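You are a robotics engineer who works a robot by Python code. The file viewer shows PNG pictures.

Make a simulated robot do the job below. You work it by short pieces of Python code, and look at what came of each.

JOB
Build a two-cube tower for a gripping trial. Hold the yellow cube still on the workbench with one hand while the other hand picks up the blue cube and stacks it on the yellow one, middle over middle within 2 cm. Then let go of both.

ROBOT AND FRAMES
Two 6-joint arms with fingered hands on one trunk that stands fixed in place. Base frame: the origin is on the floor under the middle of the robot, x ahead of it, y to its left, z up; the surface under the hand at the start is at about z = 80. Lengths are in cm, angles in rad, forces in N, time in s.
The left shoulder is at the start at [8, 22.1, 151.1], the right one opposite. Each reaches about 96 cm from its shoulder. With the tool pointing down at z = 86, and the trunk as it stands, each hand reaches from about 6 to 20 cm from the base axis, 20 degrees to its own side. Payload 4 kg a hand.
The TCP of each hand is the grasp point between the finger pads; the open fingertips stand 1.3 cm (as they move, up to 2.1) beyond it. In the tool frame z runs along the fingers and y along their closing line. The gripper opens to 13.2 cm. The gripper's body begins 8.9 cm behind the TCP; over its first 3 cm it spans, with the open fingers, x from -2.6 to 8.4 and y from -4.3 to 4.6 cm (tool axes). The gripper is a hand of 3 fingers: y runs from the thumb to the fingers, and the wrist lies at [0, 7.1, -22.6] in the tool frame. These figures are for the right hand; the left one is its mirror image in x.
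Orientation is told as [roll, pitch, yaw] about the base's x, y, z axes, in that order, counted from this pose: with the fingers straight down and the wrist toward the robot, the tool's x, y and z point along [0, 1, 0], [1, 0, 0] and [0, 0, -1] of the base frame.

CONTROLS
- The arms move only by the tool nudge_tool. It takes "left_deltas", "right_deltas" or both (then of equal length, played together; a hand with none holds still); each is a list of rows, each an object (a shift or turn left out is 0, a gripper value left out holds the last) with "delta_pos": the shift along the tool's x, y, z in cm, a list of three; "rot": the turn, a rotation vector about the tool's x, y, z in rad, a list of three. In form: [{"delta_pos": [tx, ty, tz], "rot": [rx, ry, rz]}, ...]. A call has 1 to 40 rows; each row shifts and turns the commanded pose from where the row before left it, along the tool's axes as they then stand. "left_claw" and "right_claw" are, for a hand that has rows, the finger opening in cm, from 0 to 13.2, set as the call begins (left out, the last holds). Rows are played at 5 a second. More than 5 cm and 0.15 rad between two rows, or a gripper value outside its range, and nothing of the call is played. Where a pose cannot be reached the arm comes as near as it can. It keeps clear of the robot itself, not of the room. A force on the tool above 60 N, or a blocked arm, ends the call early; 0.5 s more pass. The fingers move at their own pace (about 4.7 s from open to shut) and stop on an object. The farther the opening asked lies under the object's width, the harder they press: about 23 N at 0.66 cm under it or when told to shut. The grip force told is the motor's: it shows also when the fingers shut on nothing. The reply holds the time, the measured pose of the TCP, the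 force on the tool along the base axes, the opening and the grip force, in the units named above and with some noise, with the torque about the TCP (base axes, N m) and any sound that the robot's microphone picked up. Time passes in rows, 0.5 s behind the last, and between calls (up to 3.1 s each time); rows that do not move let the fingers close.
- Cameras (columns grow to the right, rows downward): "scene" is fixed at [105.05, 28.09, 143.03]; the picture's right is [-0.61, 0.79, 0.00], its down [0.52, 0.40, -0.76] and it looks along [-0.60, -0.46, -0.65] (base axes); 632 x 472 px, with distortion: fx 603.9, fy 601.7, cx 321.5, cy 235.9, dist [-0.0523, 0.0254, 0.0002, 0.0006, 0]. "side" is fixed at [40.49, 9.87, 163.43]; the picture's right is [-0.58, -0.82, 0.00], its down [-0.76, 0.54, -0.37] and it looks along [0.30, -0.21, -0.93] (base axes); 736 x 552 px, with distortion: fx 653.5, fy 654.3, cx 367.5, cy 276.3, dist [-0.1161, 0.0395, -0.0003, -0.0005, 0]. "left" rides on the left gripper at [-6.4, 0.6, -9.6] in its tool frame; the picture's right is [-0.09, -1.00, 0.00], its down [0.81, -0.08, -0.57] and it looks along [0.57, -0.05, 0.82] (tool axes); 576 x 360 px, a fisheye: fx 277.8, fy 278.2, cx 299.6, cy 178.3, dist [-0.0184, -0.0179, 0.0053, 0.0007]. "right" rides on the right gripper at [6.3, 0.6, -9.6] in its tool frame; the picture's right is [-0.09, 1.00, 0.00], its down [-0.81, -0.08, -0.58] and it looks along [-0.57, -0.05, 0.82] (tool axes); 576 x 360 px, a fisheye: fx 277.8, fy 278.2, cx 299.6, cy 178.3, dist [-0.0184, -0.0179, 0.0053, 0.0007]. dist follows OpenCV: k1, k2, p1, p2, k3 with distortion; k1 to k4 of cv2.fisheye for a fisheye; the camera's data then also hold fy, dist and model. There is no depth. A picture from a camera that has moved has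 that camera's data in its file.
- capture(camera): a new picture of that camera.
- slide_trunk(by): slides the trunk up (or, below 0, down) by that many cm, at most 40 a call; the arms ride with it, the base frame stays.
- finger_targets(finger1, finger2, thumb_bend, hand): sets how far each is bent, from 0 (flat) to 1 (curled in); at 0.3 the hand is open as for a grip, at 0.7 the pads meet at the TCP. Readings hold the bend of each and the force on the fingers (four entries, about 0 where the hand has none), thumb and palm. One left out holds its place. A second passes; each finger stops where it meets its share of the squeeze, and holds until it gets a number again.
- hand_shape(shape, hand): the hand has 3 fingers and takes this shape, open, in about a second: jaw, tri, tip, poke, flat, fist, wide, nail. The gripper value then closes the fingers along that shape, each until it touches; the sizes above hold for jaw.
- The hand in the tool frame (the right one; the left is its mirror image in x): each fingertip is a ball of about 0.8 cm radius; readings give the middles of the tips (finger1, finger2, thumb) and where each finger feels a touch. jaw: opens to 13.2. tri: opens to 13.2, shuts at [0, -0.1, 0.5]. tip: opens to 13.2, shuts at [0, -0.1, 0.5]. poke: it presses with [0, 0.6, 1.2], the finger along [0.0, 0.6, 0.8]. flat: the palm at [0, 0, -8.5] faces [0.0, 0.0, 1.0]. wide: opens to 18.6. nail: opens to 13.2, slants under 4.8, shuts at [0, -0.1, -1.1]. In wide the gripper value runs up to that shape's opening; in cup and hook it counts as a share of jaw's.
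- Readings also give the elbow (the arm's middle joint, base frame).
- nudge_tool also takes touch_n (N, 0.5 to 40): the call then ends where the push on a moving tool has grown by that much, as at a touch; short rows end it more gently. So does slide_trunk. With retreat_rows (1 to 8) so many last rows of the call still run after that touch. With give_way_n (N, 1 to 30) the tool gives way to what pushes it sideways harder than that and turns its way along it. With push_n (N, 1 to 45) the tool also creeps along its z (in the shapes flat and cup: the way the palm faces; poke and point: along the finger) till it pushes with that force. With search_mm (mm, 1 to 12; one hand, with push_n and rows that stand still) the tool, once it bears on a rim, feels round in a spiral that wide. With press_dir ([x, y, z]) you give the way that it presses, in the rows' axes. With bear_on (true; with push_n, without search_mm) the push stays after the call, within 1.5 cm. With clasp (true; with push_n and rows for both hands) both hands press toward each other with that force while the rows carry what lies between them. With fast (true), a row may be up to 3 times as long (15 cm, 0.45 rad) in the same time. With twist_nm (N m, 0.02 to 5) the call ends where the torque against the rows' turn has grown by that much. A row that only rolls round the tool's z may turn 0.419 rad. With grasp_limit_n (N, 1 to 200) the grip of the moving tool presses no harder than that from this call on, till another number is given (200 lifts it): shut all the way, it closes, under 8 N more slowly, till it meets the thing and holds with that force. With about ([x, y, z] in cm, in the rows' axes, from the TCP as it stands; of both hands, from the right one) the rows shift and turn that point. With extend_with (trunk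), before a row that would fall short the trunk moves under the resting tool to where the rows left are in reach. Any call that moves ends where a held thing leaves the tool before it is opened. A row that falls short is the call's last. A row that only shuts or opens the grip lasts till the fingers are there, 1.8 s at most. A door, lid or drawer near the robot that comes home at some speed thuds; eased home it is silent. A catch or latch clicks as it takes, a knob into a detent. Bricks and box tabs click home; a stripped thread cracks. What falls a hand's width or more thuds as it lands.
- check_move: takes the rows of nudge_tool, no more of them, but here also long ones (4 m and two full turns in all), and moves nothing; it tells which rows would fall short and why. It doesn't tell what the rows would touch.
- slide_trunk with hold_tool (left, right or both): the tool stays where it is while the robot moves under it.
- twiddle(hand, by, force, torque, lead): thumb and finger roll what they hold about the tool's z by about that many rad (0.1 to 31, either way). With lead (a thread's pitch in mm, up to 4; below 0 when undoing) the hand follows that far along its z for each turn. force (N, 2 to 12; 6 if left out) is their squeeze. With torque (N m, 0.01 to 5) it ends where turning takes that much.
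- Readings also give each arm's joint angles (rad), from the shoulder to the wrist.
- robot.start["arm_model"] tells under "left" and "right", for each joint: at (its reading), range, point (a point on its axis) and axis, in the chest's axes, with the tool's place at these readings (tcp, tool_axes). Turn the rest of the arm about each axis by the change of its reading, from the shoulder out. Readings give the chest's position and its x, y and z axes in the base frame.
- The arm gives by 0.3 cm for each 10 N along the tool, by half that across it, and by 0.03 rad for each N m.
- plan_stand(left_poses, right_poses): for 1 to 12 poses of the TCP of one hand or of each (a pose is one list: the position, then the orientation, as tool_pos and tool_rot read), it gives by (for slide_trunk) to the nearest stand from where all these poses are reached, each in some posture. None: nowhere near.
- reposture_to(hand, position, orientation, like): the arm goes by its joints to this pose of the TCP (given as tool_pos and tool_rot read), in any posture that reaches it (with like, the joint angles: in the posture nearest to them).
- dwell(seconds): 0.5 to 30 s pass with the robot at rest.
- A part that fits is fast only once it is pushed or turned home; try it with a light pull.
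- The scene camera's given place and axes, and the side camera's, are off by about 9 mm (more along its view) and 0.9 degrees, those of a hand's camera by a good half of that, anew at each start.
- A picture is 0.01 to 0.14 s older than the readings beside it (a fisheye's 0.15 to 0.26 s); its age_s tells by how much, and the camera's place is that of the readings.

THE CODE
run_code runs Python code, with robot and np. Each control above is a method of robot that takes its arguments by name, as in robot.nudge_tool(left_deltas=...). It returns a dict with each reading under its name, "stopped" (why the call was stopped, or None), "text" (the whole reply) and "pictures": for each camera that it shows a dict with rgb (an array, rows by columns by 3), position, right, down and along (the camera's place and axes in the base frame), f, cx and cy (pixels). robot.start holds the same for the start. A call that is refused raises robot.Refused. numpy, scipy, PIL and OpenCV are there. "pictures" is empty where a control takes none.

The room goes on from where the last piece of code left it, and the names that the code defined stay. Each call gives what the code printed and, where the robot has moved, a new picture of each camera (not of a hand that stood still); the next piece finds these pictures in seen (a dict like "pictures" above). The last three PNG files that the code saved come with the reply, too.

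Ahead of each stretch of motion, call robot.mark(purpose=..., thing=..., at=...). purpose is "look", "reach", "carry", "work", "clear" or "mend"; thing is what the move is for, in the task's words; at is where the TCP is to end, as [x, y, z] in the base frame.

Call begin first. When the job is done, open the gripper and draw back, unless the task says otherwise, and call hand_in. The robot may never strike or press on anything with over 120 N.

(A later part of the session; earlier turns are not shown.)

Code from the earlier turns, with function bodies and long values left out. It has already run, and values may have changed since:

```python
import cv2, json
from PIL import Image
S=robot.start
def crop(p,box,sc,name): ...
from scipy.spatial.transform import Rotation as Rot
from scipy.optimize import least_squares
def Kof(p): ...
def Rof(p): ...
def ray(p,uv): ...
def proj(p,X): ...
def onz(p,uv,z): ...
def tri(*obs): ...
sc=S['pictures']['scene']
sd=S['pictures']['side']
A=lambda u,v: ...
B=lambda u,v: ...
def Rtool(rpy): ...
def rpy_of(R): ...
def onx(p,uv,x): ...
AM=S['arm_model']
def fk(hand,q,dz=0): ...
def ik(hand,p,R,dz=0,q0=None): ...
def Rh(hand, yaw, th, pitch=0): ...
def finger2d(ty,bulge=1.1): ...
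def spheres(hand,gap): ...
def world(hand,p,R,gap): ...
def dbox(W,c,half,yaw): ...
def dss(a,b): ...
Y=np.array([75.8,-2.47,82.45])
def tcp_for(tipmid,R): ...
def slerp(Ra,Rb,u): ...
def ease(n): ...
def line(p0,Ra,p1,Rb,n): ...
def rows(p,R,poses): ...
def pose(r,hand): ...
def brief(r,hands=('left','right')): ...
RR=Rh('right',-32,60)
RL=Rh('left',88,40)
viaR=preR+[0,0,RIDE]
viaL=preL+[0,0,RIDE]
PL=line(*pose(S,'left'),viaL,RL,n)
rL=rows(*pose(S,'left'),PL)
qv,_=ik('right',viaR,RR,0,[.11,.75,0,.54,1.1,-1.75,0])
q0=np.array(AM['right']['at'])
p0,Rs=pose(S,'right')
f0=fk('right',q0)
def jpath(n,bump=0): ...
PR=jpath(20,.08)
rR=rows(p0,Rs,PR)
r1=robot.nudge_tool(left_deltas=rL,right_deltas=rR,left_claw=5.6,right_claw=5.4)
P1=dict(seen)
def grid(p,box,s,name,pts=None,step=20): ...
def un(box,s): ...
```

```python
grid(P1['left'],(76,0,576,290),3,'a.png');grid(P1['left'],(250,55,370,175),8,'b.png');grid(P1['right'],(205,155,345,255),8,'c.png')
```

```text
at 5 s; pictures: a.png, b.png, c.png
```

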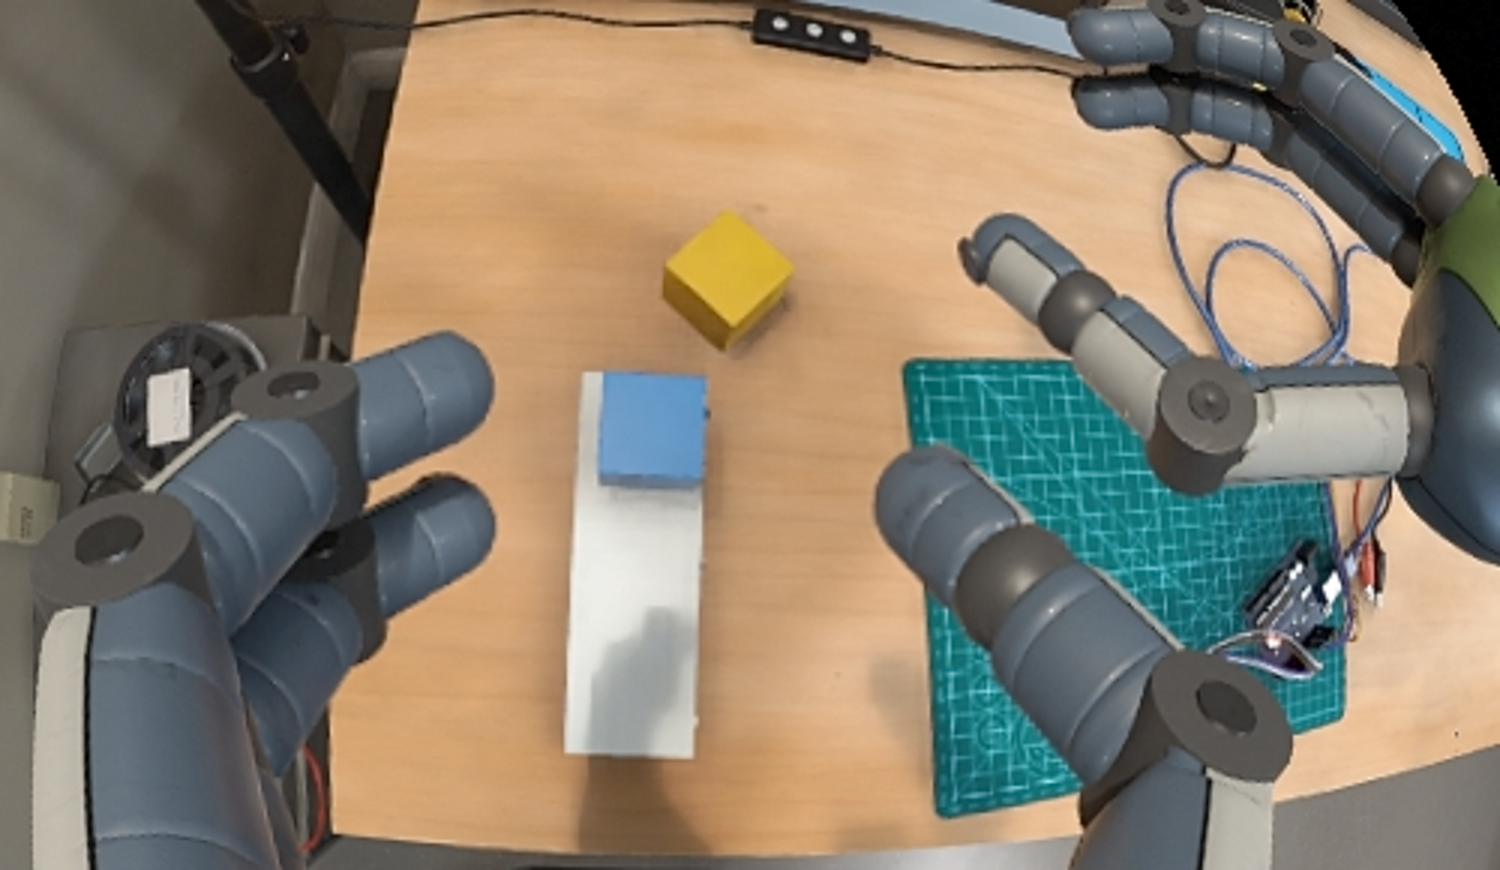

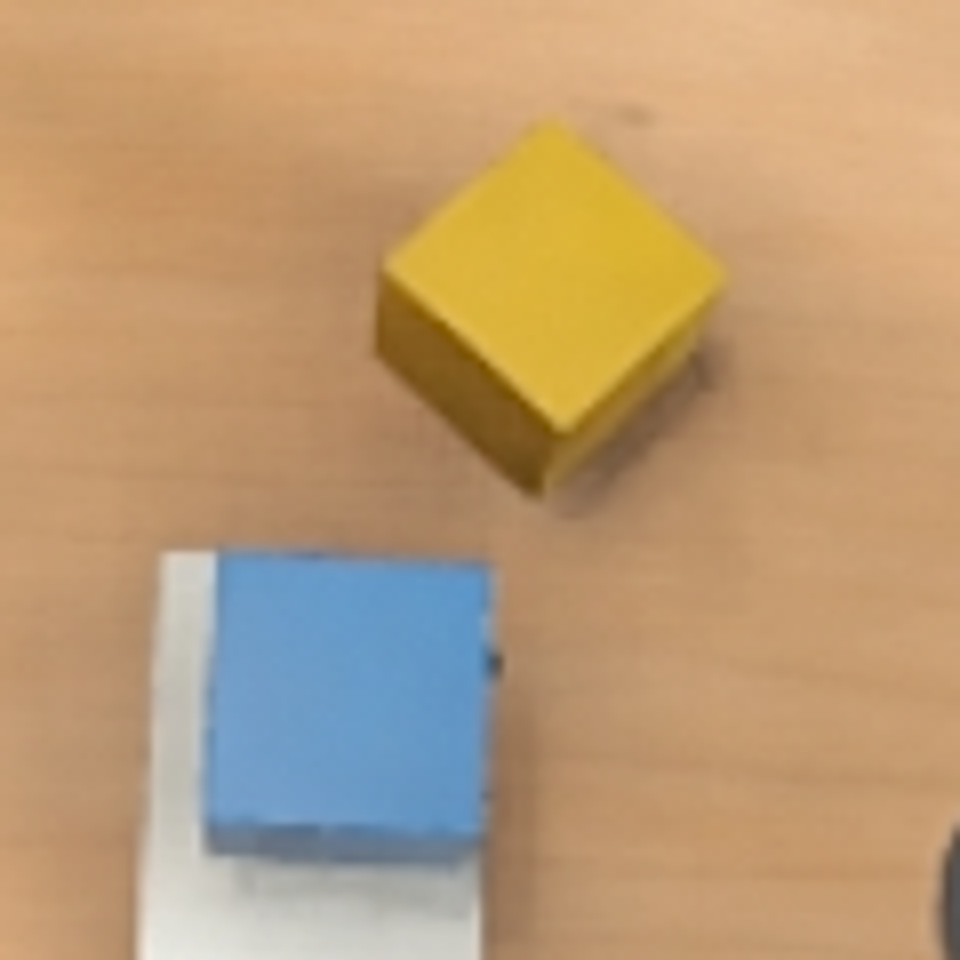

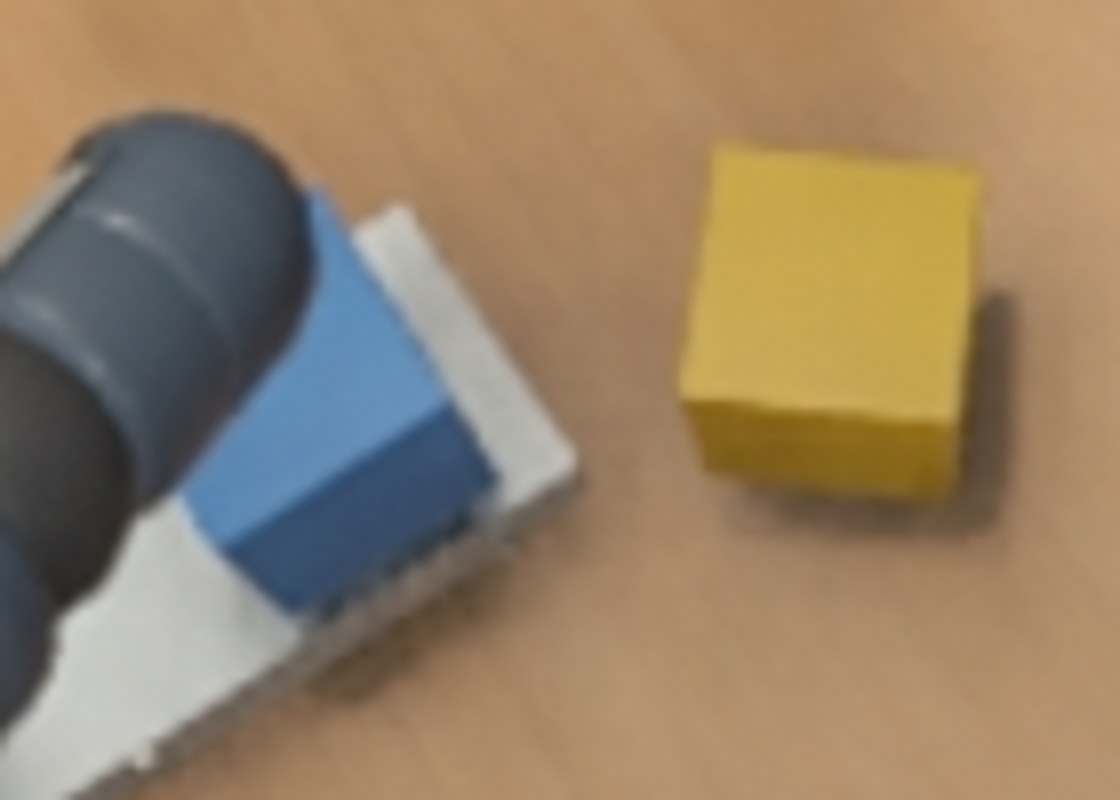

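```python
OBS=[]  # (camera name, picture, point name, uv, sigma)
KNOWN={}
def addtips(tag,r):
    for hd in('left','right'):
        p,R=pose(r,hd)
        for nm,t in zip(('f1','f2','th'),r[hd+'_fingertips']): KNOWN[f'{hd[0].upper()}{nm}{tag}']=p+R@np.array(t)
addtips('0',S);addtips('1',r1)
def add(cam,p,f,d,sig):
    for k,v in d.items(): OBS.append((cam,p,k,f(*v),sig))
add('scene',sc,A,dict(Y1=(113,542),Y2=(316,508),Y3=(342,676),Y4=(134,711),Y3b=(346,790),Y4b=(146,823),B1=(572,281),B2=(729,375),B3=(611,501),B4=(451,403),B2b=(722,494),B3b=(606,618),B4b=(450,520),W1=(853,84),W2=(1054,191),W3=(615,688),W4=(402,549)),.5)
add('side',sd,B,dict(Y1=(343,116),Y2=(314,277),Y3=(138,260),Y4=(168,98),Y3b=(162,325),Y2b=(331,342),B1=(431,520),B2=(274,621),B3=(172,477),B4=(328,377),B2b=(291,677),B1b=(441,580),W1=(757,987),W2=(546,1136),W3=(130,527)),.5)
add('scene',sc,un((50,0),6),dict(Rth0=(1043,900)),.8);add('side',sd,un((385,0),6),dict(Rth0=(711,1203)),1)
add('scene',P1['scene'],un((160,60),5),dict(Rth1=(570,791),Rf11=(245,848),Lth1=(871,589),Lf11=(1130,718),RthM=(600,533),RthD=(581,690),RthB=(425,405),RfM=(84,626),RfD=(154,771),RfB=(152,432),LthM=(874,318),LfM=(1315,508),LfD=(1214,659),LthD=(880,487)),.6)
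add('side',P1['side'],un((235,80),5),dict(Rth1=(500,627),Rf11=(455,313),Rf21=(513,360),Lth1=(523,857),Lf11=(171,998),RthM=(692,627),RthD=(570,632),RthB=(885,470),RfM=(628,145),RfD=(499,222),RfB=(828,198),LthM=(683,808),K1=(66,400),K2=(124,371),K3=(182,342)),.6)
add('right',P1['right'],un((0,30),3),dict(Rth1=(680,469),Rf11=(1122,375),Rf21=(1111,490),Lth1=(255,435),Lf11=(255,146),Lf21=(236,232),RthM=(433,668),RthD=(609,552),RfM=(1390,536),RfD=(1243,378),LfD=(207,78),BC=(353,523)),1.2)
add('right',P1['right'],un((205,155),8),dict(Y3=(716,143),Y4=(982,169),Y1=(958,421),Y2=(680,397),Y2b=(706,472),Y1b=(950,503),B3=(319,187),B4=(451,399),B1=(226,548),B1b=(297,619),B4b=(499,482),W3=(403,203),W4=(577,460)),.6)
add('left',P1['left'],un((76,0),3),dict(Lth1=(934,503),Lf11=(440,385),Lf21=(447,523),Rth1=(1007,250),Rf11=(1098,38),Rf21=(1101,103),RthM=(1207,400),RthD=(1078,311),RfM=(1303,41),RfD=(1177,6),RfB=(1445,188),LthM=(1226,709),LthD=(1015,588),LfM=(108,541),LfD=(294,386),BC=(331,833)),1.2)
add('left',P1['left'],un((76,0),3),dict(K1=(780,24),K2=(814,30),K3=(848,37),W2=(564,752),W1=(693,758)),.6)
add('left',P1['left'],un((250,55),8),dict(Y4=(553,116),Y1=(729,273),Y2=(563,434),Y3=(383,268),Y3b=(376,352),Y2b=(538,500),B3=(217,549),B4=(494,565),B1=(484,832),B2=(204,822),W3=(163,551)),.6)
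add('side',sd,un((0,0),2),dict(BC=(582,981)),.8)
CAMS=['scene','side','left','right']
def cal(cam,p,C=None):
    c=(CAL if C is None else C)[CAMS.index(cam)];R=Rof(p);q=dict(p);q['position']=np.array(p['position'])+R@c[:3]
    R=R@Rot.from_rotvec(c[3:]).as_matrix();q['right'],q['down'],q['along']=R.T;return q
def corners(n,c,size):
    sg={'Y':[(-1,-1),(-1,1),(1,1),(1,-1)],'B':[(-1,-1),(-1,1),(1,1),(1,-1)]}[n];R=Rot.from_euler('z',c[3],degrees=True).as_matrix();o={}
    for i,(a,b) in enumerate(sg):
        o[f'{n}{i+1}']=c[:3]+R@np.array([a,b,1])*size/2;o[f'{n}{i+1}b']=c[:3]+R@np.array([a,b,-1])*size/2
    return o
def bundle():
    global CAL,PT,YC,BCc,SZ
    free=sorted({o[2] for o in OBS if not(o[2][0] in 'YB' and o[2][1].isdigit())})
    init=[KNOWN[k] if k in KNOWN else tri(*[(o[1],o[3]) for o in OBS if o[2]==k])[0] for k in free]
    groups={}
    for o in OBS: groups.setdefault((o[0],id(o[1])),[]).append(o)
    hk=[k for k in groups if k[0] in('left','right')]
    x0=np.r_[np.zeros(24),75.8,-2.47,82.45,47.8,68.28,.65,84.2,0,4,4,np.ravel(init),np.zeros(6*len(hk))]
    def unp(x):
        P=dict(zip(free,x[34:34+3*len(free)].reshape(-1,3)));P.update(corners('Y',x[24:28],x[32]));P.update(corners('B',x[28:32],x[33]));return x[:24].reshape(4,6),P
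    def f(x,lab=None):
        C,P=unp(x);E=x[34+3*len(free):].reshape(-1,6);res=[]
        for k,g in groups.items():
            q=cal(k[0],g[0][1],C+(E[hk.index(k)] if k in hk else 0));e=(proj(q,[P[o[2]] for o in g])-[o[3] for o in g])
            res.append((e/np.array([o[4] for o in g])[:,None]).ravel())
            if lab is not None: lab+=[(k[0],o[2],ee.round(1)) for o,ee in zip(g,e) if np.linalg.norm(ee)>2*o[4]]
        res.append((C/np.array([[.6,.6,1,.012,.012,.012]]*2+[[.35,.35,.6,.007,.007,.007]]*2)).ravel())
        res.append((E/[.04,.04,.04,.002,.002,.002]).ravel())
        res+=[(P[k]-KNOWN[k])/.07 for k in free if k in KNOWN]
        return np.concatenate(res)
    r=least_squares(f,x0,loss='soft_l1',x_scale='jac');lab=[];f(r.x,lab)
    CAL,PT=unp(r.x);YC=r.x[24:28];BCc=r.x[28:32];SZ=r.x[32:34]
    sdv=np.sqrt(np.diag(np.linalg.inv(r.jac.T@r.jac)))
    print('cost',r.cost,len(r.fun),lab);print(np.c_[CAL[:,:3],np.degrees(CAL[:,3:])]);print('Y',YC,'B',BCc,SZ,'sd',sdv[24:34])
bundle()
for k in PT:
    if k[0] in 'WK' or k=='BC': print(k,PT[k])
    elif k[0] in 'LR' and k[-1] in 'MDB1':
        p,R=pose(r1,'left' if k[0]=='L' else 'right');print(k,R.T@(PT[k]-p))
```

```text
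cost 42.37574618162269 299 [('side', 'RthD', array([1.8, 0. ])), ('side', 'RfB', array([ 0.3, -1.4]))]
[[-0.65  0.36  1.68 -0.27  0.6  -0.07]
 [ 0.66 -0.01  0.68 -0.27 -0.44 -0.19]
 [-0.07  0.24  0.25 -0.08  0.29 -0.61]
 [-0.03 -0.95 -1.32 -0.35  0.44 -0.24]]
Y [75.63 -2.35 81.95 48.25] B [68.16  0.69 83.5  -0.07] [3.92 3.9 ] sd [0.09 0.09 0.14 0.41 0.08 0.08 0.13 0.41 0.03 0.03]
BC [49.8  14.66 79.96]
K1 [91.97 -5.11 81.24]
K2 [91.74 -6.96 81.37]
K3 [91.63 -8.87 81.32]
Lf11 [-1.12  3.48  0.45]
Lf21 [1.19 3.47 0.47]
LfD [-1.86  4.86 -1.28]
LfM [-1.94  5.43 -4.63]
Lth1 [-0.01 -3.71  0.41]
LthD [-0.07 -4.41 -1.59]
LthM [-0.99 -5.74 -4.7 ]
Rf11 [1.15 3.52 0.45]
Rf21 [-1.19  3.54  0.48]
RfB [ 1.34  2.96 -8.79]
RfD [ 1.93  4.84 -1.23]
RfM [ 1.97  5.43 -4.55]
Rth1 [-0.06 -3.51  0.38]
RthB [ 0.11 -2.94 -8.88]
RthD [ 0.01 -4.27 -1.59]
RthM [ 0.93 -5.51 -4.73]
W1 [54.86 -1.71 81.44]
W2 [54.85  3.7  81.43]
W3 [71.22  3.69 81.48]
W4 [71.22 -1.65 81.54]
at 5 s; pictures: none, as the robot has not moved
```

```python
from functools import lru_cache
@lru_cache(None)
def f2d(ty,thumb):
    b=np.array([2.95,-8.85]);L=[4.9,3.37,2.15];k=0 if thumb else .7
    def J(x):
        a=[x[0],x[0]-x[1],x[0]-x[1]*(1+k)];P=[b]
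        for l,t in zip(L,a): P.append(P[-1]+l*np.array([np.sin(t),np.cos(t)]))
        return P
    return J(least_squares(lambda x:J(x)[3]-[ty,.4 if thumb else .48],[.5,.7]).x)
@lru_cache(None)
def sph(hand,tf,tt):
    s=1 if hand=='right' else -1;out=[];rad=[1.0,1.05,.88,.8]
    for x,sg,ty in[(1.2,1,tf),(-1.2,1,tf),(0,-1,tt)]:
        J=f2d(ty,sg<0)
        for i in range(3):
            for u in np.linspace(0,1,7)[1:]:
                q=J[i]*(1-u)+J[i+1]*u;out.append([x,sg*q[0],q[1],rad[i]*(1-u)+rad[i+1]*u])
    for y in(-1.8,0,1.8): out.append([0,y,-11.3,3.0])
    out+=[[s*7,.2,-10.8,2.0],[s*4.6,.3,-11,1.2],[-s*3.8,0,-12,1.8],[0,1.5,-16,3.4],[0,4,-19,4],[0,7.1,-22.6,6.5]]
    return np.array(out)
def world(hand,p,R,gap,asym=0):
    a=sph(hand,round(gap/2+.8-asym,2),round(gap/2+.8+asym,2));return np.c_[a[:,:3]@R.T+p,a[:,3]]
def tcp_for(tipmid,R,asym=0): return np.array(tipmid)-.45*R[:,2]+asym*R[:,1]
Y=YC[:3].copy();YA=YC[3];Bc=BCc[:3].copy();ZT=80.;BD=([63.04,1.0,80.75],[8.2,2.72,.77],0)
h=np.array([np.cos(np.radians(YA)),np.sin(np.radians(YA)),0])
for th in(48,58,66):
  for dl,asym in[(12,0),(18,0),(24,0),(0,1.8),(5,1.8),(10,1.8),(14,1.8)]:
        R=Rh('right',YA-90+dl,th)
        p=tcp_for(Y+[0,0,.35],R,asym);Wo=world('right',p,R,4/np.cos(np.radians(dl))+1.2,asym);Wc=world('right',p,R,5.6/np.cos(np.radians(dl))-1.6,asym)
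        o=[]
        for thl,yl in[(40,90),(50,90),(50,83)]:
            RLx=Rh('left',yl,thl);pl=tcp_for(Bc+[-.3,0,.3],RLx);o.append(dss(Wc,world('left',pl,RLx,5.4)))
        for thl in(30,40,50):
            RLx=Rh('left',YA,thl);pl=tcp_for(Y+[0,0,4.4],RLx);o.append(dss(Wc,world('left',pl,RLx,5.2)))
        print(th,dl,asym,'blue o/c %.2f %.2f board %.2f table %.2f yellow %.2f topblue %.2f'%(dbox(Wo,Bc,2,0).min(),dbox(Wc,Bc,2,0).min(),dbox(Wo,*BD).min(),(Wo[:,2]-Wo[:,3]).min()-ZT,dbox(Wo,Y,2,YA).min(),dbox(Wc,Y+[0,0,4],2,YA).min()),np.array(o))
```

```text
48 12 0 blue o/c -0.19 0.09 board 0.72 table 0.59 yellow 0.39 topblue 0.20 [ 0.33  0.41  0.7   0.27  0.24 -0.02]
48 18 0 blue o/c 0.21 0.51 board 0.59 table 0.59 yellow 0.27 topblue 0.15 [0.45 0.56 0.88 0.56 0.38 0.12]
48 24 0 blue o/c 0.55 0.87 board 0.46 table 0.59 yellow 0.17 topblue 0.10 [0.75 0.86 1.18 0.66 0.5  0.33]
48 0 1.8 blue o/c -0.19 -0.01 board 1.07 table 0.59 yellow 0.60 topblue 0.32 [ 1.06  1.08  1.4   0.   -0.29 -0.57]
48 5 1.8 blue o/c 0.13 0.36 board 0.96 table 0.59 yellow 0.53 topblue 0.27 [ 1.08  1.12  1.44 -0.   -0.22 -0.47]
48 10 1.8 blue o/c 0.42 0.70 board 0.84 table 0.59 yellow 0.43 topblue 0.17 [ 1.2   1.26  1.58  0.03 -0.17 -0.35]
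48 14 1.8 blue o/c 0.62 0.92 board 0.74 table 0.59 yellow 0.36 topblue 0.11 [ 1.37  1.39  1.75  0.04 -0.07 -0.28]
58 12 0 blue o/c -0.05 0.26 board 0.62 table 0.47 yellow 0.43 topblue 0.13 [-0.23 -0.17  0.14  1.72  1.48  1.15]
58 18 0 blue o/c 0.34 0.66 board 0.53 table 0.47 yellow 0.32 topblue 0.08 [0.14 0.21 0.53 1.72 1.51 1.26]
58 24 0 blue o/c 0.63 0.98 board 0.42 table 0.47 yellow 0.21 topblue 0.04 [0.67 0.71 1.04 1.74 1.57 1.37]
58 0 1.8 blue o/c -0.09 0.14 board 0.92 table 0.47 yellow 0.60 topblue 0.23 [0.29 0.3  0.65 1.28 1.   0.69]
58 5 1.8 blue o/c 0.21 0.51 board 0.83 table 0.47 yellow 0.54 topblue 0.19 [0.46 0.48 0.82 1.21 1.   0.75]
58 10 1.8 blue o/c 0.49 0.82 board 0.75 table 0.47 yellow 0.46 topblue 0.14 [0.74 0.78 1.11 1.17 1.01 0.77]
58 14 1.8 blue o/c 0.69 1.02 board 0.68 table 0.47 yellow 0.40 topblue 0.11 [1.04 1.06 1.4  1.15 0.99 0.82]
66 12 0 blue o/c 0.04 0.38 board 0.49 table 0.39 yellow 0.46 topblue 0.09 [-0.48 -0.47 -0.14  2.2   2.37  2.06]
66 18 0 blue o/c 0.39 0.75 board 0.44 table 0.39 yellow 0.37 topblue 0.05 [0.09 0.13 0.42 2.52 2.33 2.09]
66 24 0 blue o/c 0.68 1.04 board 0.37 table 0.39 yellow 0.27 topblue 0.01 [0.71 0.72 1.03 2.45 2.33 2.15]
66 0 1.8 blue o/c -0.06 0.24 board 0.74 table 0.39 yellow 0.60 topblue 0.18 [-0.2  -0.19  0.2   2.17  1.94  1.66]
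66 5 1.8 blue o/c 0.28 0.57 board 0.68 table 0.39 yellow 0.55 topblue 0.14 [0.11 0.12 0.48 2.08 1.89 1.63]
66 10 1.8 blue o/c 0.55 0.87 board 0.63 table 0.39 yellow 0.49 topblue 0.11 [0.54 0.55 0.89 1.98 1.83 1.64]
66 14 1.8 blue o/c 0.72 1.09 board 0.59 table 0.39 yellow 0.39 topblue 0.08 [0.92 0.92 1.26 1.93 1.82 1.65]
at 5 s; pictures: none, as the robot has not moved
```

```python
ASY=1.9
RR=Rh('right',YA-90+10,60);holdR=tcp_for(Y-.2*h+[0,0,.35],RR,ASY)
RL=Rh('left',87,42);pickL=tcp_for(Bc+[-.25,0,.3],RL)
RP=Rh('left',YA-3,42);placeL=tcp_for(Y+[0,0,4.3],RP)
pR,RRn=pose(r1,'right');pL,RLn=pose(r1,'left')
print(holdR,pickL,placeL,fk('right',r1['right_joint angles'])[0]-pR)
for dz in(-25,-27,-29):
    print(dz)
    for nm,hd,p,R in[('preR','right',pR-[0,0,15],RRn),('hold','right',holdR,RR),('backR','right',holdR-9*h+[0,0,5],RR),('preL','left',pL-[0,0,15],RLn),('pick','left',pickL,RL),('place',"left",placeL,RP)]:
        q,e=ik(hd,p,R,dz,r1[hd+'_joint angles']);print('  ',nm,q,round(e,2),fk(hd,q,dz)[2][3])
```

```text
[76.91 -3.83 82.53] [67.61  0.7  84.14] [75.42 -2.14 86.59] [-0.36  0.02  0.27]
-25
   preR [ 0.11  0.63  0.    1.05  1.19 -1.91  0.34] 0.0 [ 33.16 -24.78  98.21]
   hold [ 0.03  1.01  0.    0.21  1.12 -1.65 -0.07] 0.13 [ 41.71 -23.14 109.29]
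   backR [ 0.15  0.62  0.    1.09  1.2  -1.96  0.35] 0.0 [ 32.64 -25.76  97.86]
   preL [-0.32  0.25  0.    1.95  0.51 -1.38  1.71] 0.0 [20.2  18.03 90.72]
   pick [-0.29  0.28  0.    1.69  0.57 -1.18  1.54] 0.0 [21.33 18.09 91.13]
   place [-0.14  0.73  0.    1.02  0.97 -1.65  0.79] 0.0 [ 35.69  18.25 100.85]
-27
   preR [ 0.11  0.64  0.    1.11  1.21 -1.93  0.39] 0.0 [ 33.23 -24.78  96.27]
   hold [ 0.03  0.9   0.    0.49  1.13 -1.72  0.09] 0.0 [ 39.74 -23.1  103.83]
   backR [ 0.15  0.62  0.    1.14  1.22 -1.98  0.4 ] 0.0 [ 32.74 -25.78  95.95]
   preL [-0.32  0.27  0.    1.97  0.51 -1.43  1.74] 0.0 [21.13 17.72 89.09]
   pick [-0.29  0.29  0.    1.73  0.56 -1.23  1.57] 0.0 [21.88 17.93 89.36]
   place [-0.14  0.74  0.    1.07  0.97 -1.68  0.83] 0.0 [35.87 18.22 99.05]
-29
   preR [ 0.11  0.64  0.    1.15  1.23 -1.95  0.45] 0.0 [ 33.39 -24.8   94.42]
   hold [ 0.03  0.86  0.    0.62  1.15 -1.76  0.18] 0.0 [ 38.93 -23.07 100.61]
   backR [ 0.15  0.63  0.    1.19  1.25 -2.    0.46] 0.0 [ 32.94 -25.81  94.13]
   preL [-0.32  0.3   0.    2.    0.5  -1.48  1.76] 0.0 [22.13 17.38 87.53]
   pick [-0.29  0.31  0.    1.76  0.55 -1.27  1.6 ] 0.0 [22.52 17.73 87.64]
   place [-0.14  0.75  0.    1.11  0.98 -1.71  0.87] 0.0 [36.13 18.19 97.34]
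at 5 s; pictures: none, as the robot has not moved
```

```python
robot.mark(purpose='reach',thing='yellow cube (right hand) and blue cube (left hand)',at=holdR.round(1).tolist())
r2=robot.slide_trunk(by=-14,hold_tool='both');brief(r2)
ok=r2['stopped'] is None and np.linalg.norm(pose(r2,'right')[0]-pR)<1 and np.linalg.norm(pose(r2,'left')[0]-pL)<1
if ok:
    r3=robot.slide_trunk(by=-15);brief(r3)
```

```text
t 7.9 stopped None chest [0.39, -0.17, 137.34]
left {'tool_pos': [62.8, 1.0, 105.33], 'tool_rot': [-0.699, -0.002, 1.535], 'force': [0.0, -0.3, -0.2], 'torque': [0.0, 0.0, -0.01], 'finger_gap': 5.59, 'grip_force': 0.0, 'shape': 'jaw', 'bend': [0.54, 0.54, 0.53], 'finger forces': [0.1, 0.0, 0.0, 0.0, 0.1, 0.1], 'fingertips': [[-1.15, 3.46, 0.54], [1.2, 3.5, 0.48], [0.03, -3.75, 0.43]], 'joint angles': [-0.326, 0.298, 0.0, 2.016, 0.494, -1.484, 1.775], 'elbow': [21.94, 17.14, 102.7]}
right {'tool_pos': [71.63, -8.17, 102.1], 'tool_rot': [1.045, -0.006, -0.554], 'force': [-0.5, -0.2, 1.0], 'torque': [-0.06, -0.01, 0.03], 'finger_gap': 5.28, 'grip_force': 0.1, 'shape': 'jaw', 'bend': [0.54, 0.54, 0.54], 'finger forces': [0.0, 0.0, 0.0, 0.0, 0.0, 0.0], 'fingertips': [[1.25, 3.51, 0.46], [-1.19, 3.5, 0.51], [-0.08, -3.57, 0.32]], 'joint angles': [0.108, 0.632, 0.0, 1.18, 1.232, -1.955, 0.457], 'elbow': [33.16, -24.65, 109.62]}
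{}
t 10.4 stopped None chest [0.33, 0.04, 122.09]
left {'tool_pos': [62.86, 0.88, 90.47], 'tool_rot': [-0.699, -0.002, 1.537], 'force': [-0.6, -0.7, -0.6], 'torque': [0.02, -0.02, 0.01], 'finger_gap': 5.59, 'grip_force': 0.1, 'shape': 'jaw', 'bend': [0.54, 0.54, 0.53], 'finger forces': [0.0, 0.1, 0.0, 0.0, 0.0, 0.1], 'fingertips': [[-1.15, 3.46, 0.54], [1.2, 3.5, 0.48], [0.03, -3.75, 0.43]], 'joint angles': [-0.326, 0.302, 0.0, 2.016, 0.494, -1.487, 1.777], 'elbow': [22.08, 17.38, 87.35]}
right {'tool_pos': [71.71, -8.22, 87.14], 'tool_rot': [1.043, -0.005, -0.554], 'force': [-0.5, 0.3, -0.4], 'torque': [-0.02, -0.05, 0.0], 'finger_gap': 5.28, 'grip_force': 0.2, 'shape': 'jaw', 'bend': [0.54, 0.54, 0.54], 'finger forces': [0.0, 0.1, 0.0, 0.0, 0.0, 0.0], 'fingertips': [[1.25, 3.51, 0.46], [-1.19, 3.5, 0.51], [-0.08, -3.57, 0.32]], 'joint angles': [0.108, 0.634, 0.0, 1.182, 1.234, -1.957, 0.463], 'elbow': [32.98, -24.89, 93.91]}
{}
at 10 s; pictures: scene, right, left, side
```

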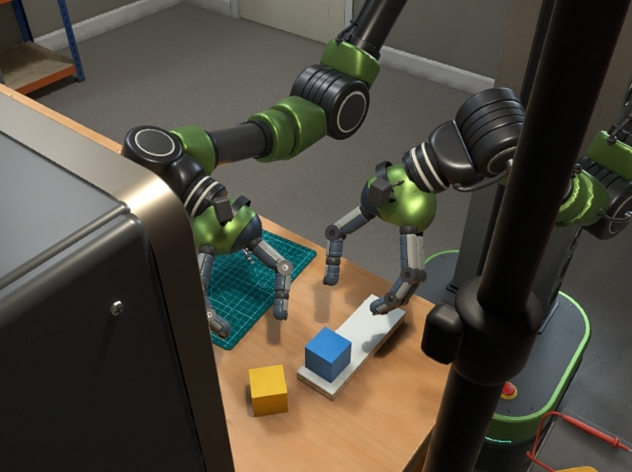

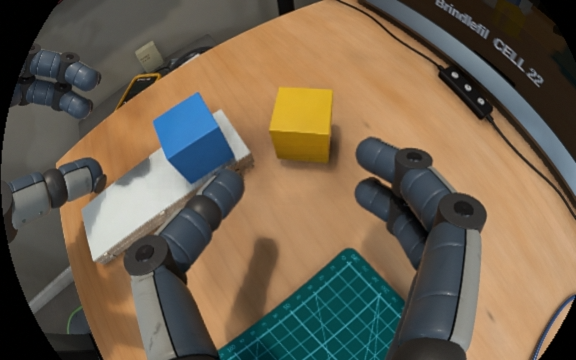

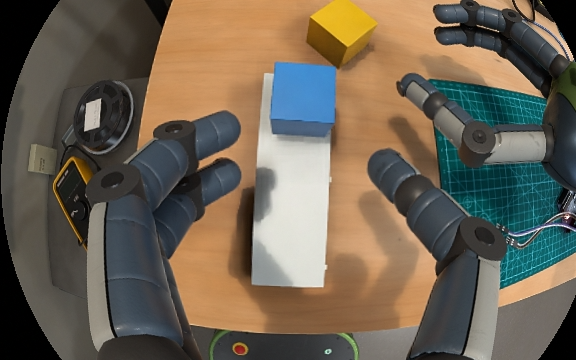

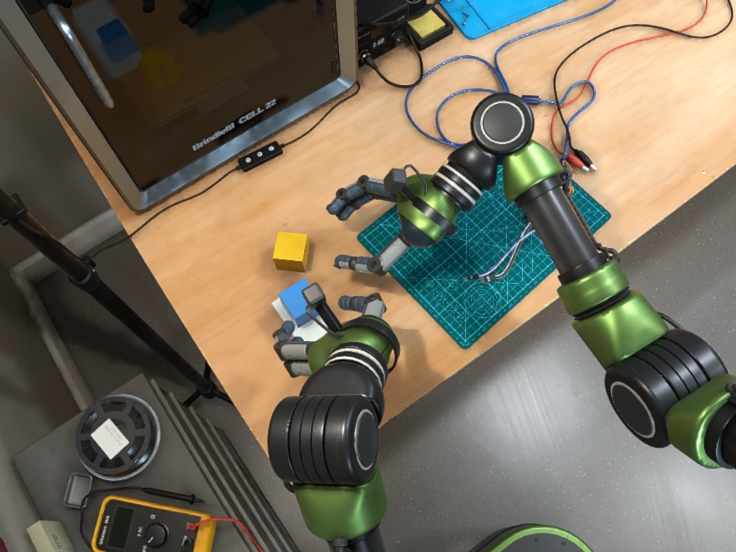

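```python
P3=dict(seen);addtips('3',r3)
cp=[v for k,v in PT.items() if k[0] in 'YBW' and k!='BC']+[v for k,v in KNOWN.items() if k.endswith('3')]
grid(P3['right'],(140,75,350,205),6,'a.png',proj(cal('right',P3['right']),cp))
grid(P3['left'],(250,0,450,150),6,'b.png',proj(cal('left',P3['left']),cp))
grid(P3['scene'],(195,250,425,425),5,'c.png',proj(cal('scene',P3['scene']),cp))
```

```text
at 10 s; pictures: a.png, b.png, c.png
```

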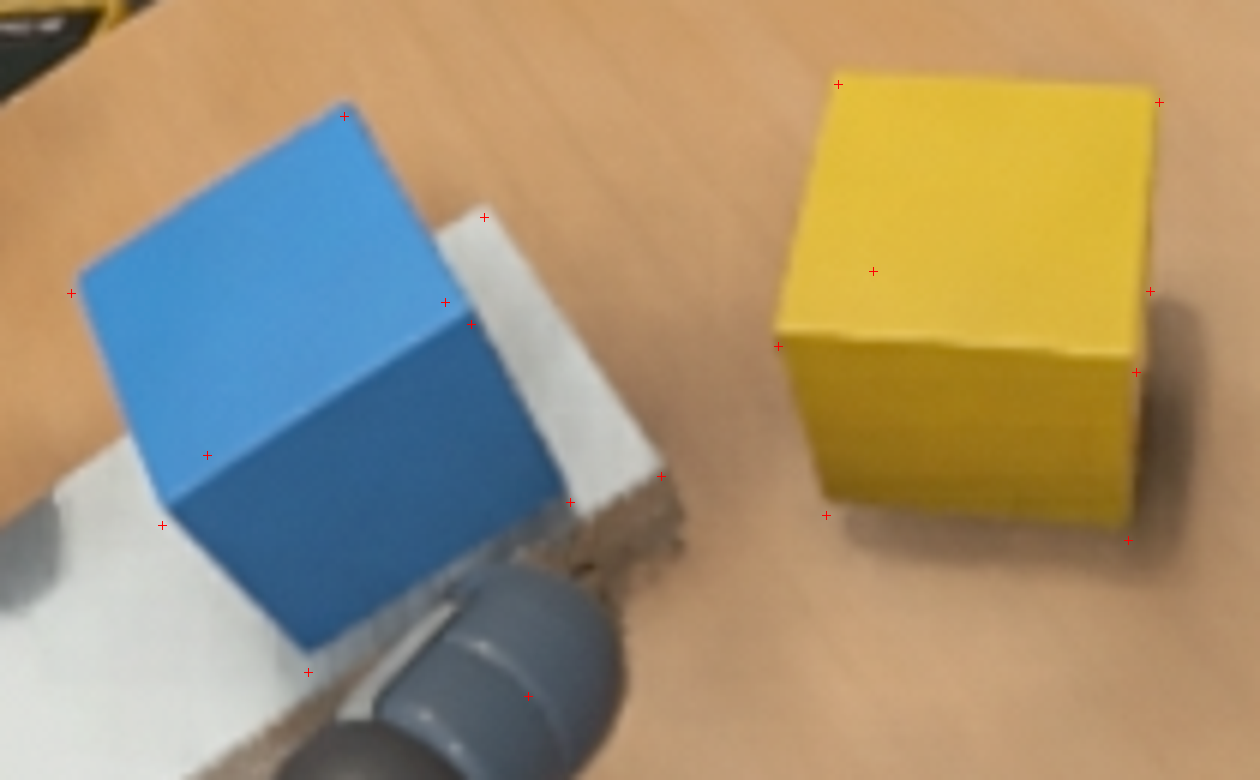

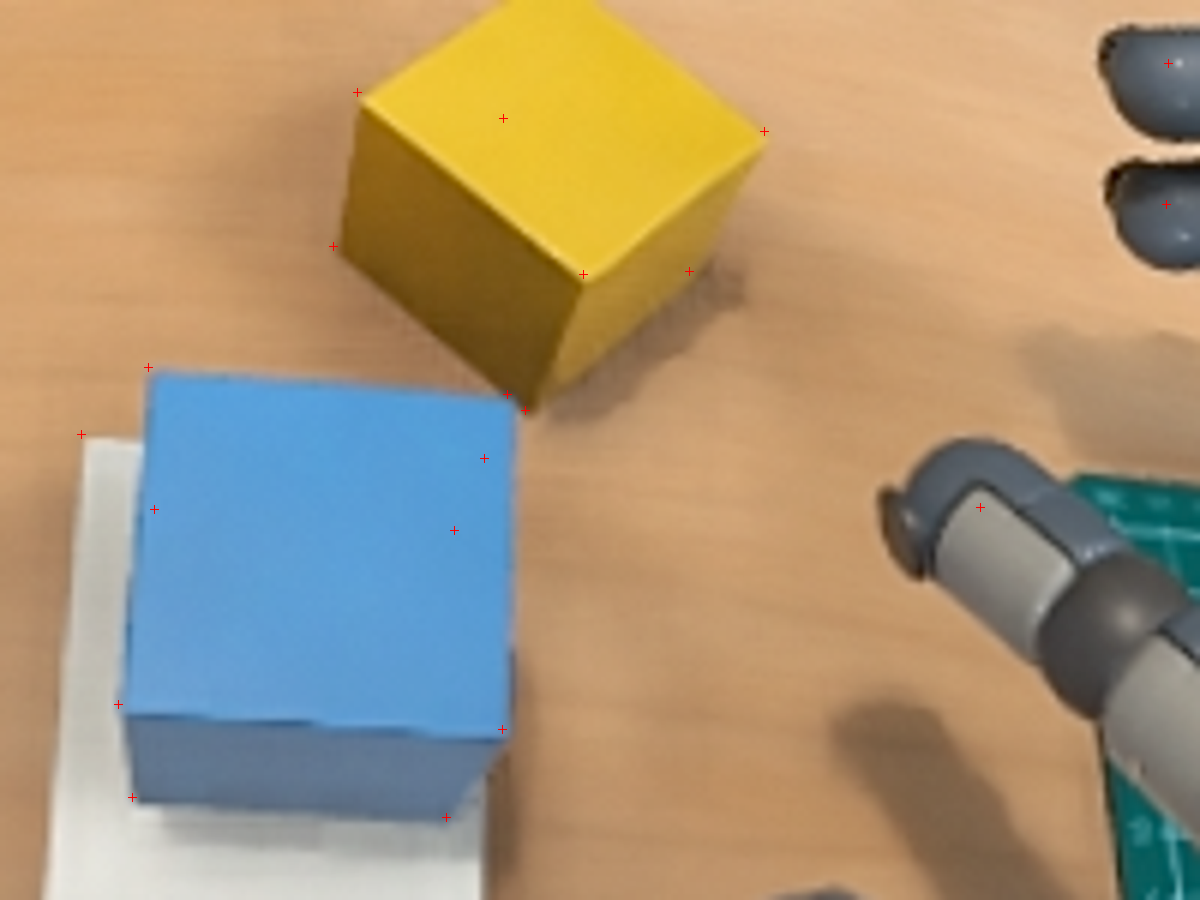

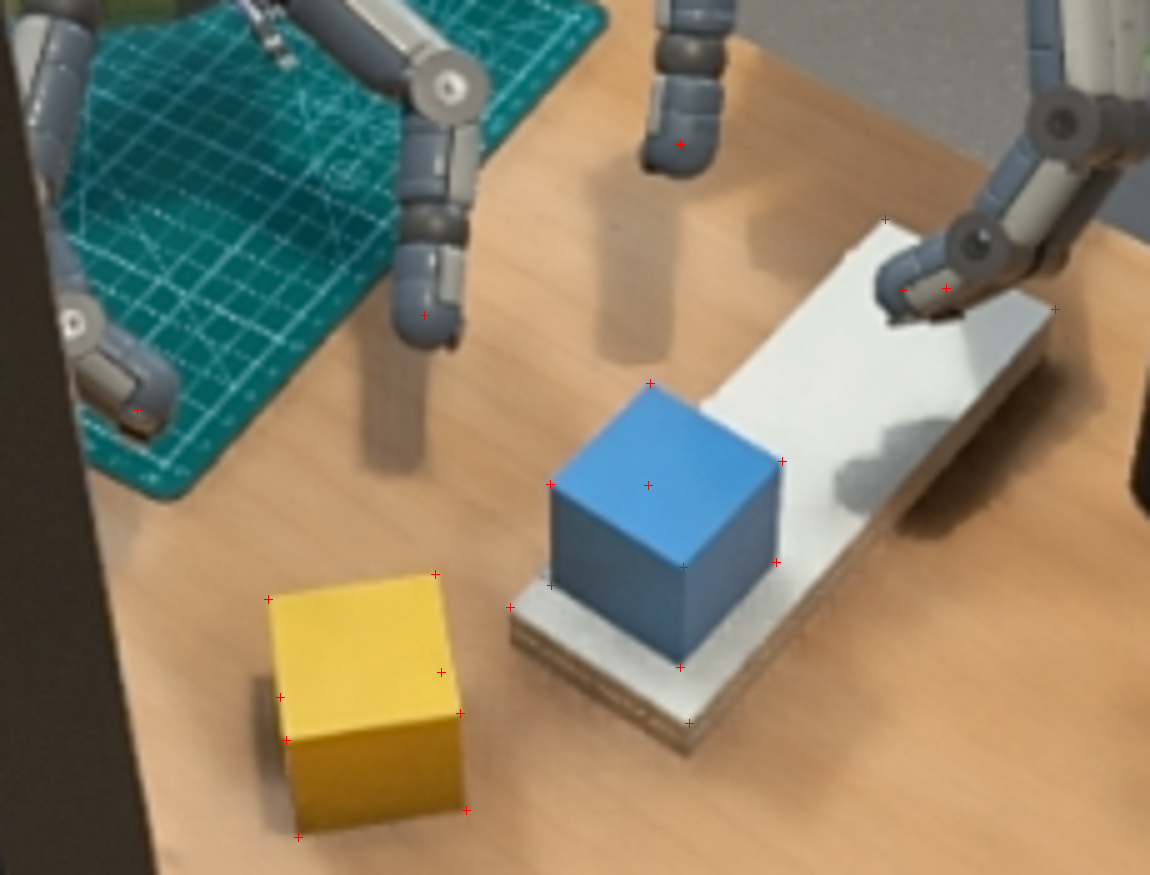

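```python
add('right',P3['right'],un((140,75),6),dict(Y3=(836,68),Y4=(1159,87),Y1=(1135,360),Y2=(775,333),Y2b=(826,499),Y1b=(1128,528),B3=(349,98),B4=(474,311),B1=(167,508),B2=(76,277),B1b=(309,655),B4b=(571,491),W3=(486,202),W4=(664,464)),.6)
add('left',P3['left'],un((250,0),6),dict(Y1=(770,142),Y2=(586,282),Y3=(359,99),Y3b=(338,252),Y2b=(530,418),B3=(151,369),B4=(517,399),B1=(509,739),B2=(123,712),B2b=(136,803),B1b=(452,822),W3=(86,437)),.6)
add('left',P3['left'],un((250,0),6),dict(Rth3=(978,513),Rf13=(1172,82),Rf23=(1172,213)),1.2)
add('scene',P3['scene'],un((195,250),5),dict(Rth3=(424,318),Lth3=(685,146),Lf13=(907,288),Rf13=(146,385)),.6)
bundle()
Y=YC[:3].copy();YA=YC[3];Bc=BCc[:3].copy();h=np.array([np.cos(np.radians(YA)),np.sin(np.radians(YA)),0]);lat=np.array([-h[1],h[0],0])
print(PT['W4'],PT['W3'],PT['BC']);ZT=Y[2]-1.97
RR=Rh('right',YA-90+10,60);holdR=tcp_for(Y-.2*h+[0,0,.38],RR,ASY)
pR,RRn=pose(r3,'right');pL,RLn=pose(r3,'left')
def bez(P,u):
    P=[np.array(p,float) for p in P]
    while len(P)>1: P=[(1-u)*a+u*b for a,b in zip(P,P[1:])]
    return P[0]
GAP=8.9
PR=[(bez([pR,holdR-3*h+[0,0,2.2],holdR],u),slerp(RRn,RR,u)) for u in ease(13)]
for i,(p,R) in enumerate(PR):
    W=world('right',p,R,min(GAP,5.3+.5*(i+1)))
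    print(i,p,'blue %.2f board %.2f table %.2f yellow %.2f left %.2f'%(dbox(W,Bc,2,0).min(),dbox(W,*BD).min(),(W[:,2]-W[:,3]).min()-ZT,dbox(W,Y,2,YA).min(),dss(W,world('left',pL,RLn,5.6))))
rR=rows(pR,RRn,PR);print(robot.check_move(right_deltas=rR)['text'])
```

```text
cost 53.94117146657268 392 [('side', 'RthD', array([1.8, 0. ])), ('side', 'RfB', array([ 0.3, -1.4]))]
[[-0.63  0.38  1.69 -0.25  0.56 -0.04]
 [ 0.65 -0.01  0.71 -0.24 -0.43 -0.18]
 [-0.08  0.2   0.25 -0.01  0.3  -0.64]
 [-0.01 -0.9  -1.35 -0.46  0.45 -0.29]]
Y [75.64 -2.38 81.97 48.11] B [68.19  0.66 83.52 -0.2 ] [3.93 3.91] sd [0.05 0.05 0.08 0.33 0.05 0.05 0.07 0.31 0.02 0.02]
[71.25 -1.7  81.54] [71.25  3.66 81.52] [49.84 14.63 79.97]
0 [71.82 -8.15 87.06] blue 3.95 board 5.97 table 5.00 yellow 4.66 left 4.34
1 [72.11 -7.95 86.84] blue 3.57 board 5.59 table 4.78 yellow 4.46 left 4.26
2 [72.55 -7.64 86.5 ] blue 3.07 board 5.06 table 4.45 yellow 4.19 left 4.19
3 [73.09 -7.25 86.08] blue 2.49 board 4.42 table 4.02 yellow 3.56 left 4.16
4 [73.69 -6.8  85.6 ] blue 1.89 board 3.70 table 3.54 yellow 2.79 left 4.21
5 [74.31 -6.32 85.08] blue 1.27 board 2.95 table 3.02 yellow 2.03 left 4.38
6 [74.91 -5.81 84.55] blue 0.71 board 2.21 table 2.49 yellow 1.39 left 4.67
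7 [75.46 -5.32 84.04] blue 0.55 board 1.58 table 1.97 yellow 0.85 left 5.05
8 [75.95 -4.86 83.57] blue 0.58 board 1.10 table 1.50 yellow 0.56 left 5.48
9 [76.35 -4.46 83.17] blue 0.59 board 0.87 table 1.10 yellow 0.49 left 5.88
10 [76.65 -4.14 82.85] blue 0.59 board 0.79 table 0.78 yellow 0.46 left 6.21
11 [76.85 -3.93 82.65] blue 0.58 board 0.75 table 0.57 yellow 0.44 left 6.44
12 [76.91 -3.86 82.57] blue 0.59 board 0.73 table 0.50 yellow 0.43 left 6.52
every row is in reach
right fingertips at the last pose, as now bent (base frame): [[80.4, -4.9, 83.3], [79.7, -5.9, 81.2], [74.0, -1.7, 82.3]]
at 10 s; pictures: scene, side
```

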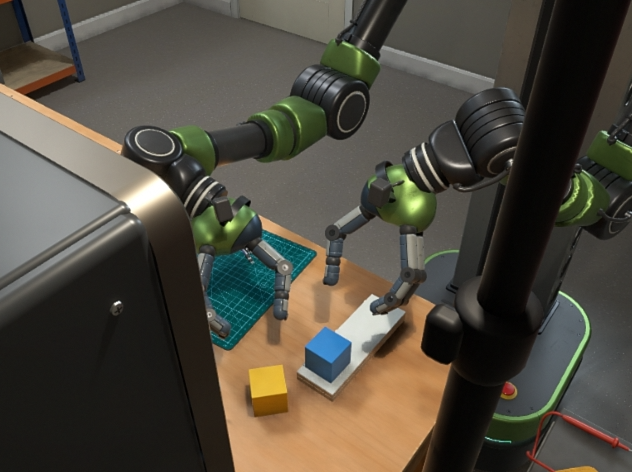

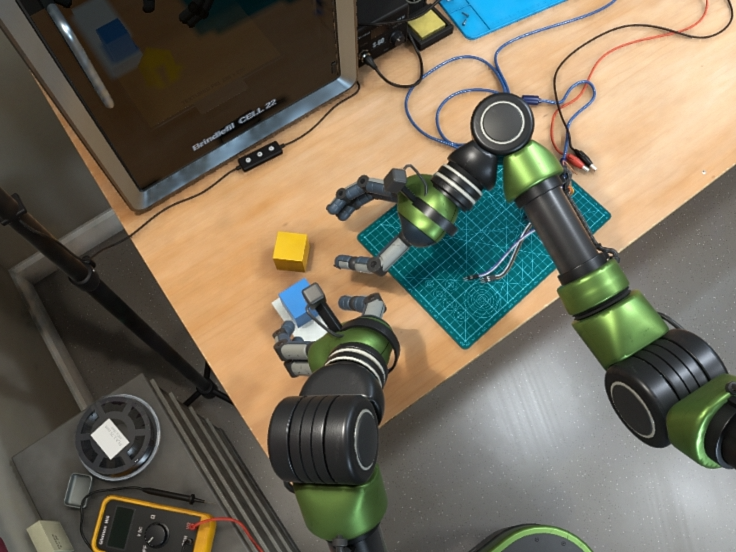

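```python
robot.mark(purpose='reach',thing='yellow cube',at=holdR.round(1).tolist())
r4=robot.nudge_tool(right_deltas=rR,right_claw=8.8,touch_n=5,grasp_limit_n=10)
brief(r4);print(holdR,rpy_of(RR))
def tipsw(r,hd):
    p,R=pose(r,hd);return np.array(r[hd+'_fingertips'])@R.T+p
FY=np.array([h,lat,[0,0,1]]).T
print((tipsw(r4,'right')-Y)@FY)
P4=r4['pictures'];cp=[v for k,v in PT.items() if k[0] in 'YBW' and k!='BC']+list(tipsw(r4,'right'))
grid(P4['right'],(60,70,520,340),3,'a.png',proj(cal('right',P4['right']),cp))
grid(P4['scene'],(195,280,425,445),5,'c.png',proj(cal('scene',P4['scene']),cp))
```

```text
t 14.4 stopped None chest [0.38, 0.05, 122.09]
left {'tool_pos': [62.77, 0.91, 90.32], 'tool_rot': [-0.699, -0.002, 1.537], 'force': [0.8, -0.9, -0.2], 'torque': [0.0, 0.02, 0.01], 'finger_gap': 5.59, 'grip_force': 0.1, 'shape': 'jaw', 'bend': [0.54, 0.54, 0.53], 'finger forces': [0.0, 0.1, 0.0, 0.1, 0.0, 0.0], 'fingertips': [[-1.15, 3.46, 0.54], [1.2, 3.5, 0.48], [0.03, -3.75, 0.43]], 'joint angles': [-0.326, 0.302, 0.0, 2.016, 0.494, -1.487, 1.777], 'elbow': [22.42, 17.22, 87.36]}
right {'tool_pos': [76.91, -3.97, 82.58], 'tool_rot': [1.051, 0.009, -0.56], 'force': [-0.7, 0.0, 0.4], 'torque': [0.0, 0.01, 0.01], 'finger_gap': 8.83, 'grip_force': 0.0, 'shape': 'jaw', 'bend': [0.44, 0.44, 0.43], 'finger forces': [0.0, 0.0, 0.0, 0.1, 0.0, 0.1], 'fingertips': [[1.13, 5.19, 0.61], [-1.21, 5.2, 0.64], [0.02, -5.23, 0.43]], 'joint angles': [0.033, 0.834, 0.0, 0.679, 1.162, -1.775, 0.208], 'elbow': [38.38, -23.13, 99.69]}
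{"right joints allow a turn about the tool's z of": [2.443, -3.491]}
[76.91 -3.86 82.57] [ 1.05  0.   -0.56]
[[ 1.62 -6.94  1.24]
 [ 0.5  -7.13 -0.8 ]
 [-0.85  3.21  0.46]]
Traceback (most recent call last):
  File "code19", line 9, in <module>
    grid(P4['right'],(60,70,520,340),3,'a.png',proj(cal('right',P4['right']),cp))
         ~~^^^^^^^^^
KeyError: 'right'
at 14 s; pictures: scene, right, side
```

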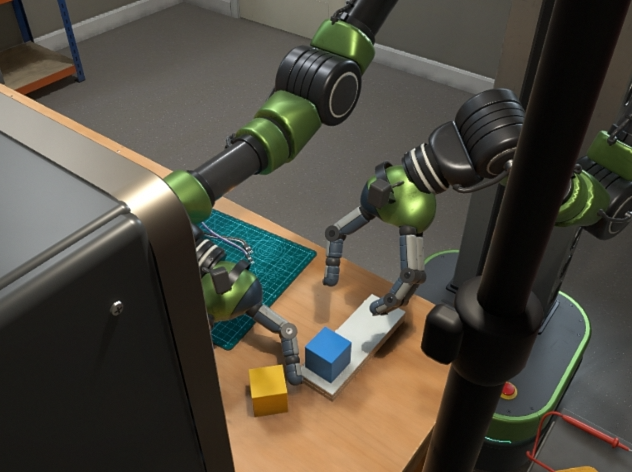

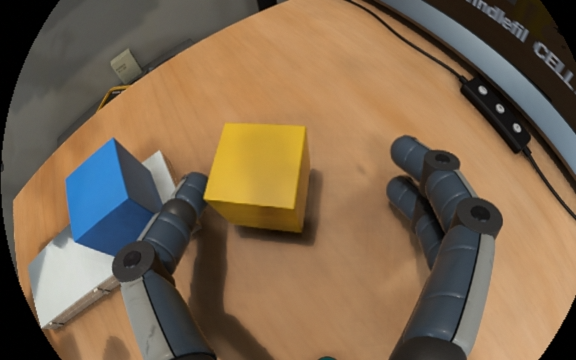

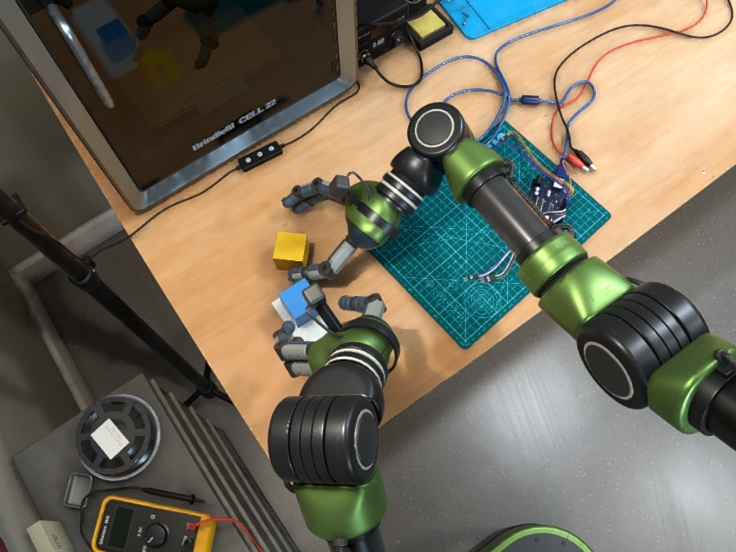

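```python
P4=dict(seen)
grid(P4['right'],(50,100,450,300),4,'a.png',proj(cal('right',P4['right']),cp))
grid(P4['scene'],(230,300,370,425),8,'c.png',proj(cal('scene',P4['scene']),cp))
grid(P4['side'],(260,180,370,320),8,'b.png',proj(cal('side',P4['side']),cp))
```

```text
at 14 s; pictures: a.png, c.png, b.png
```

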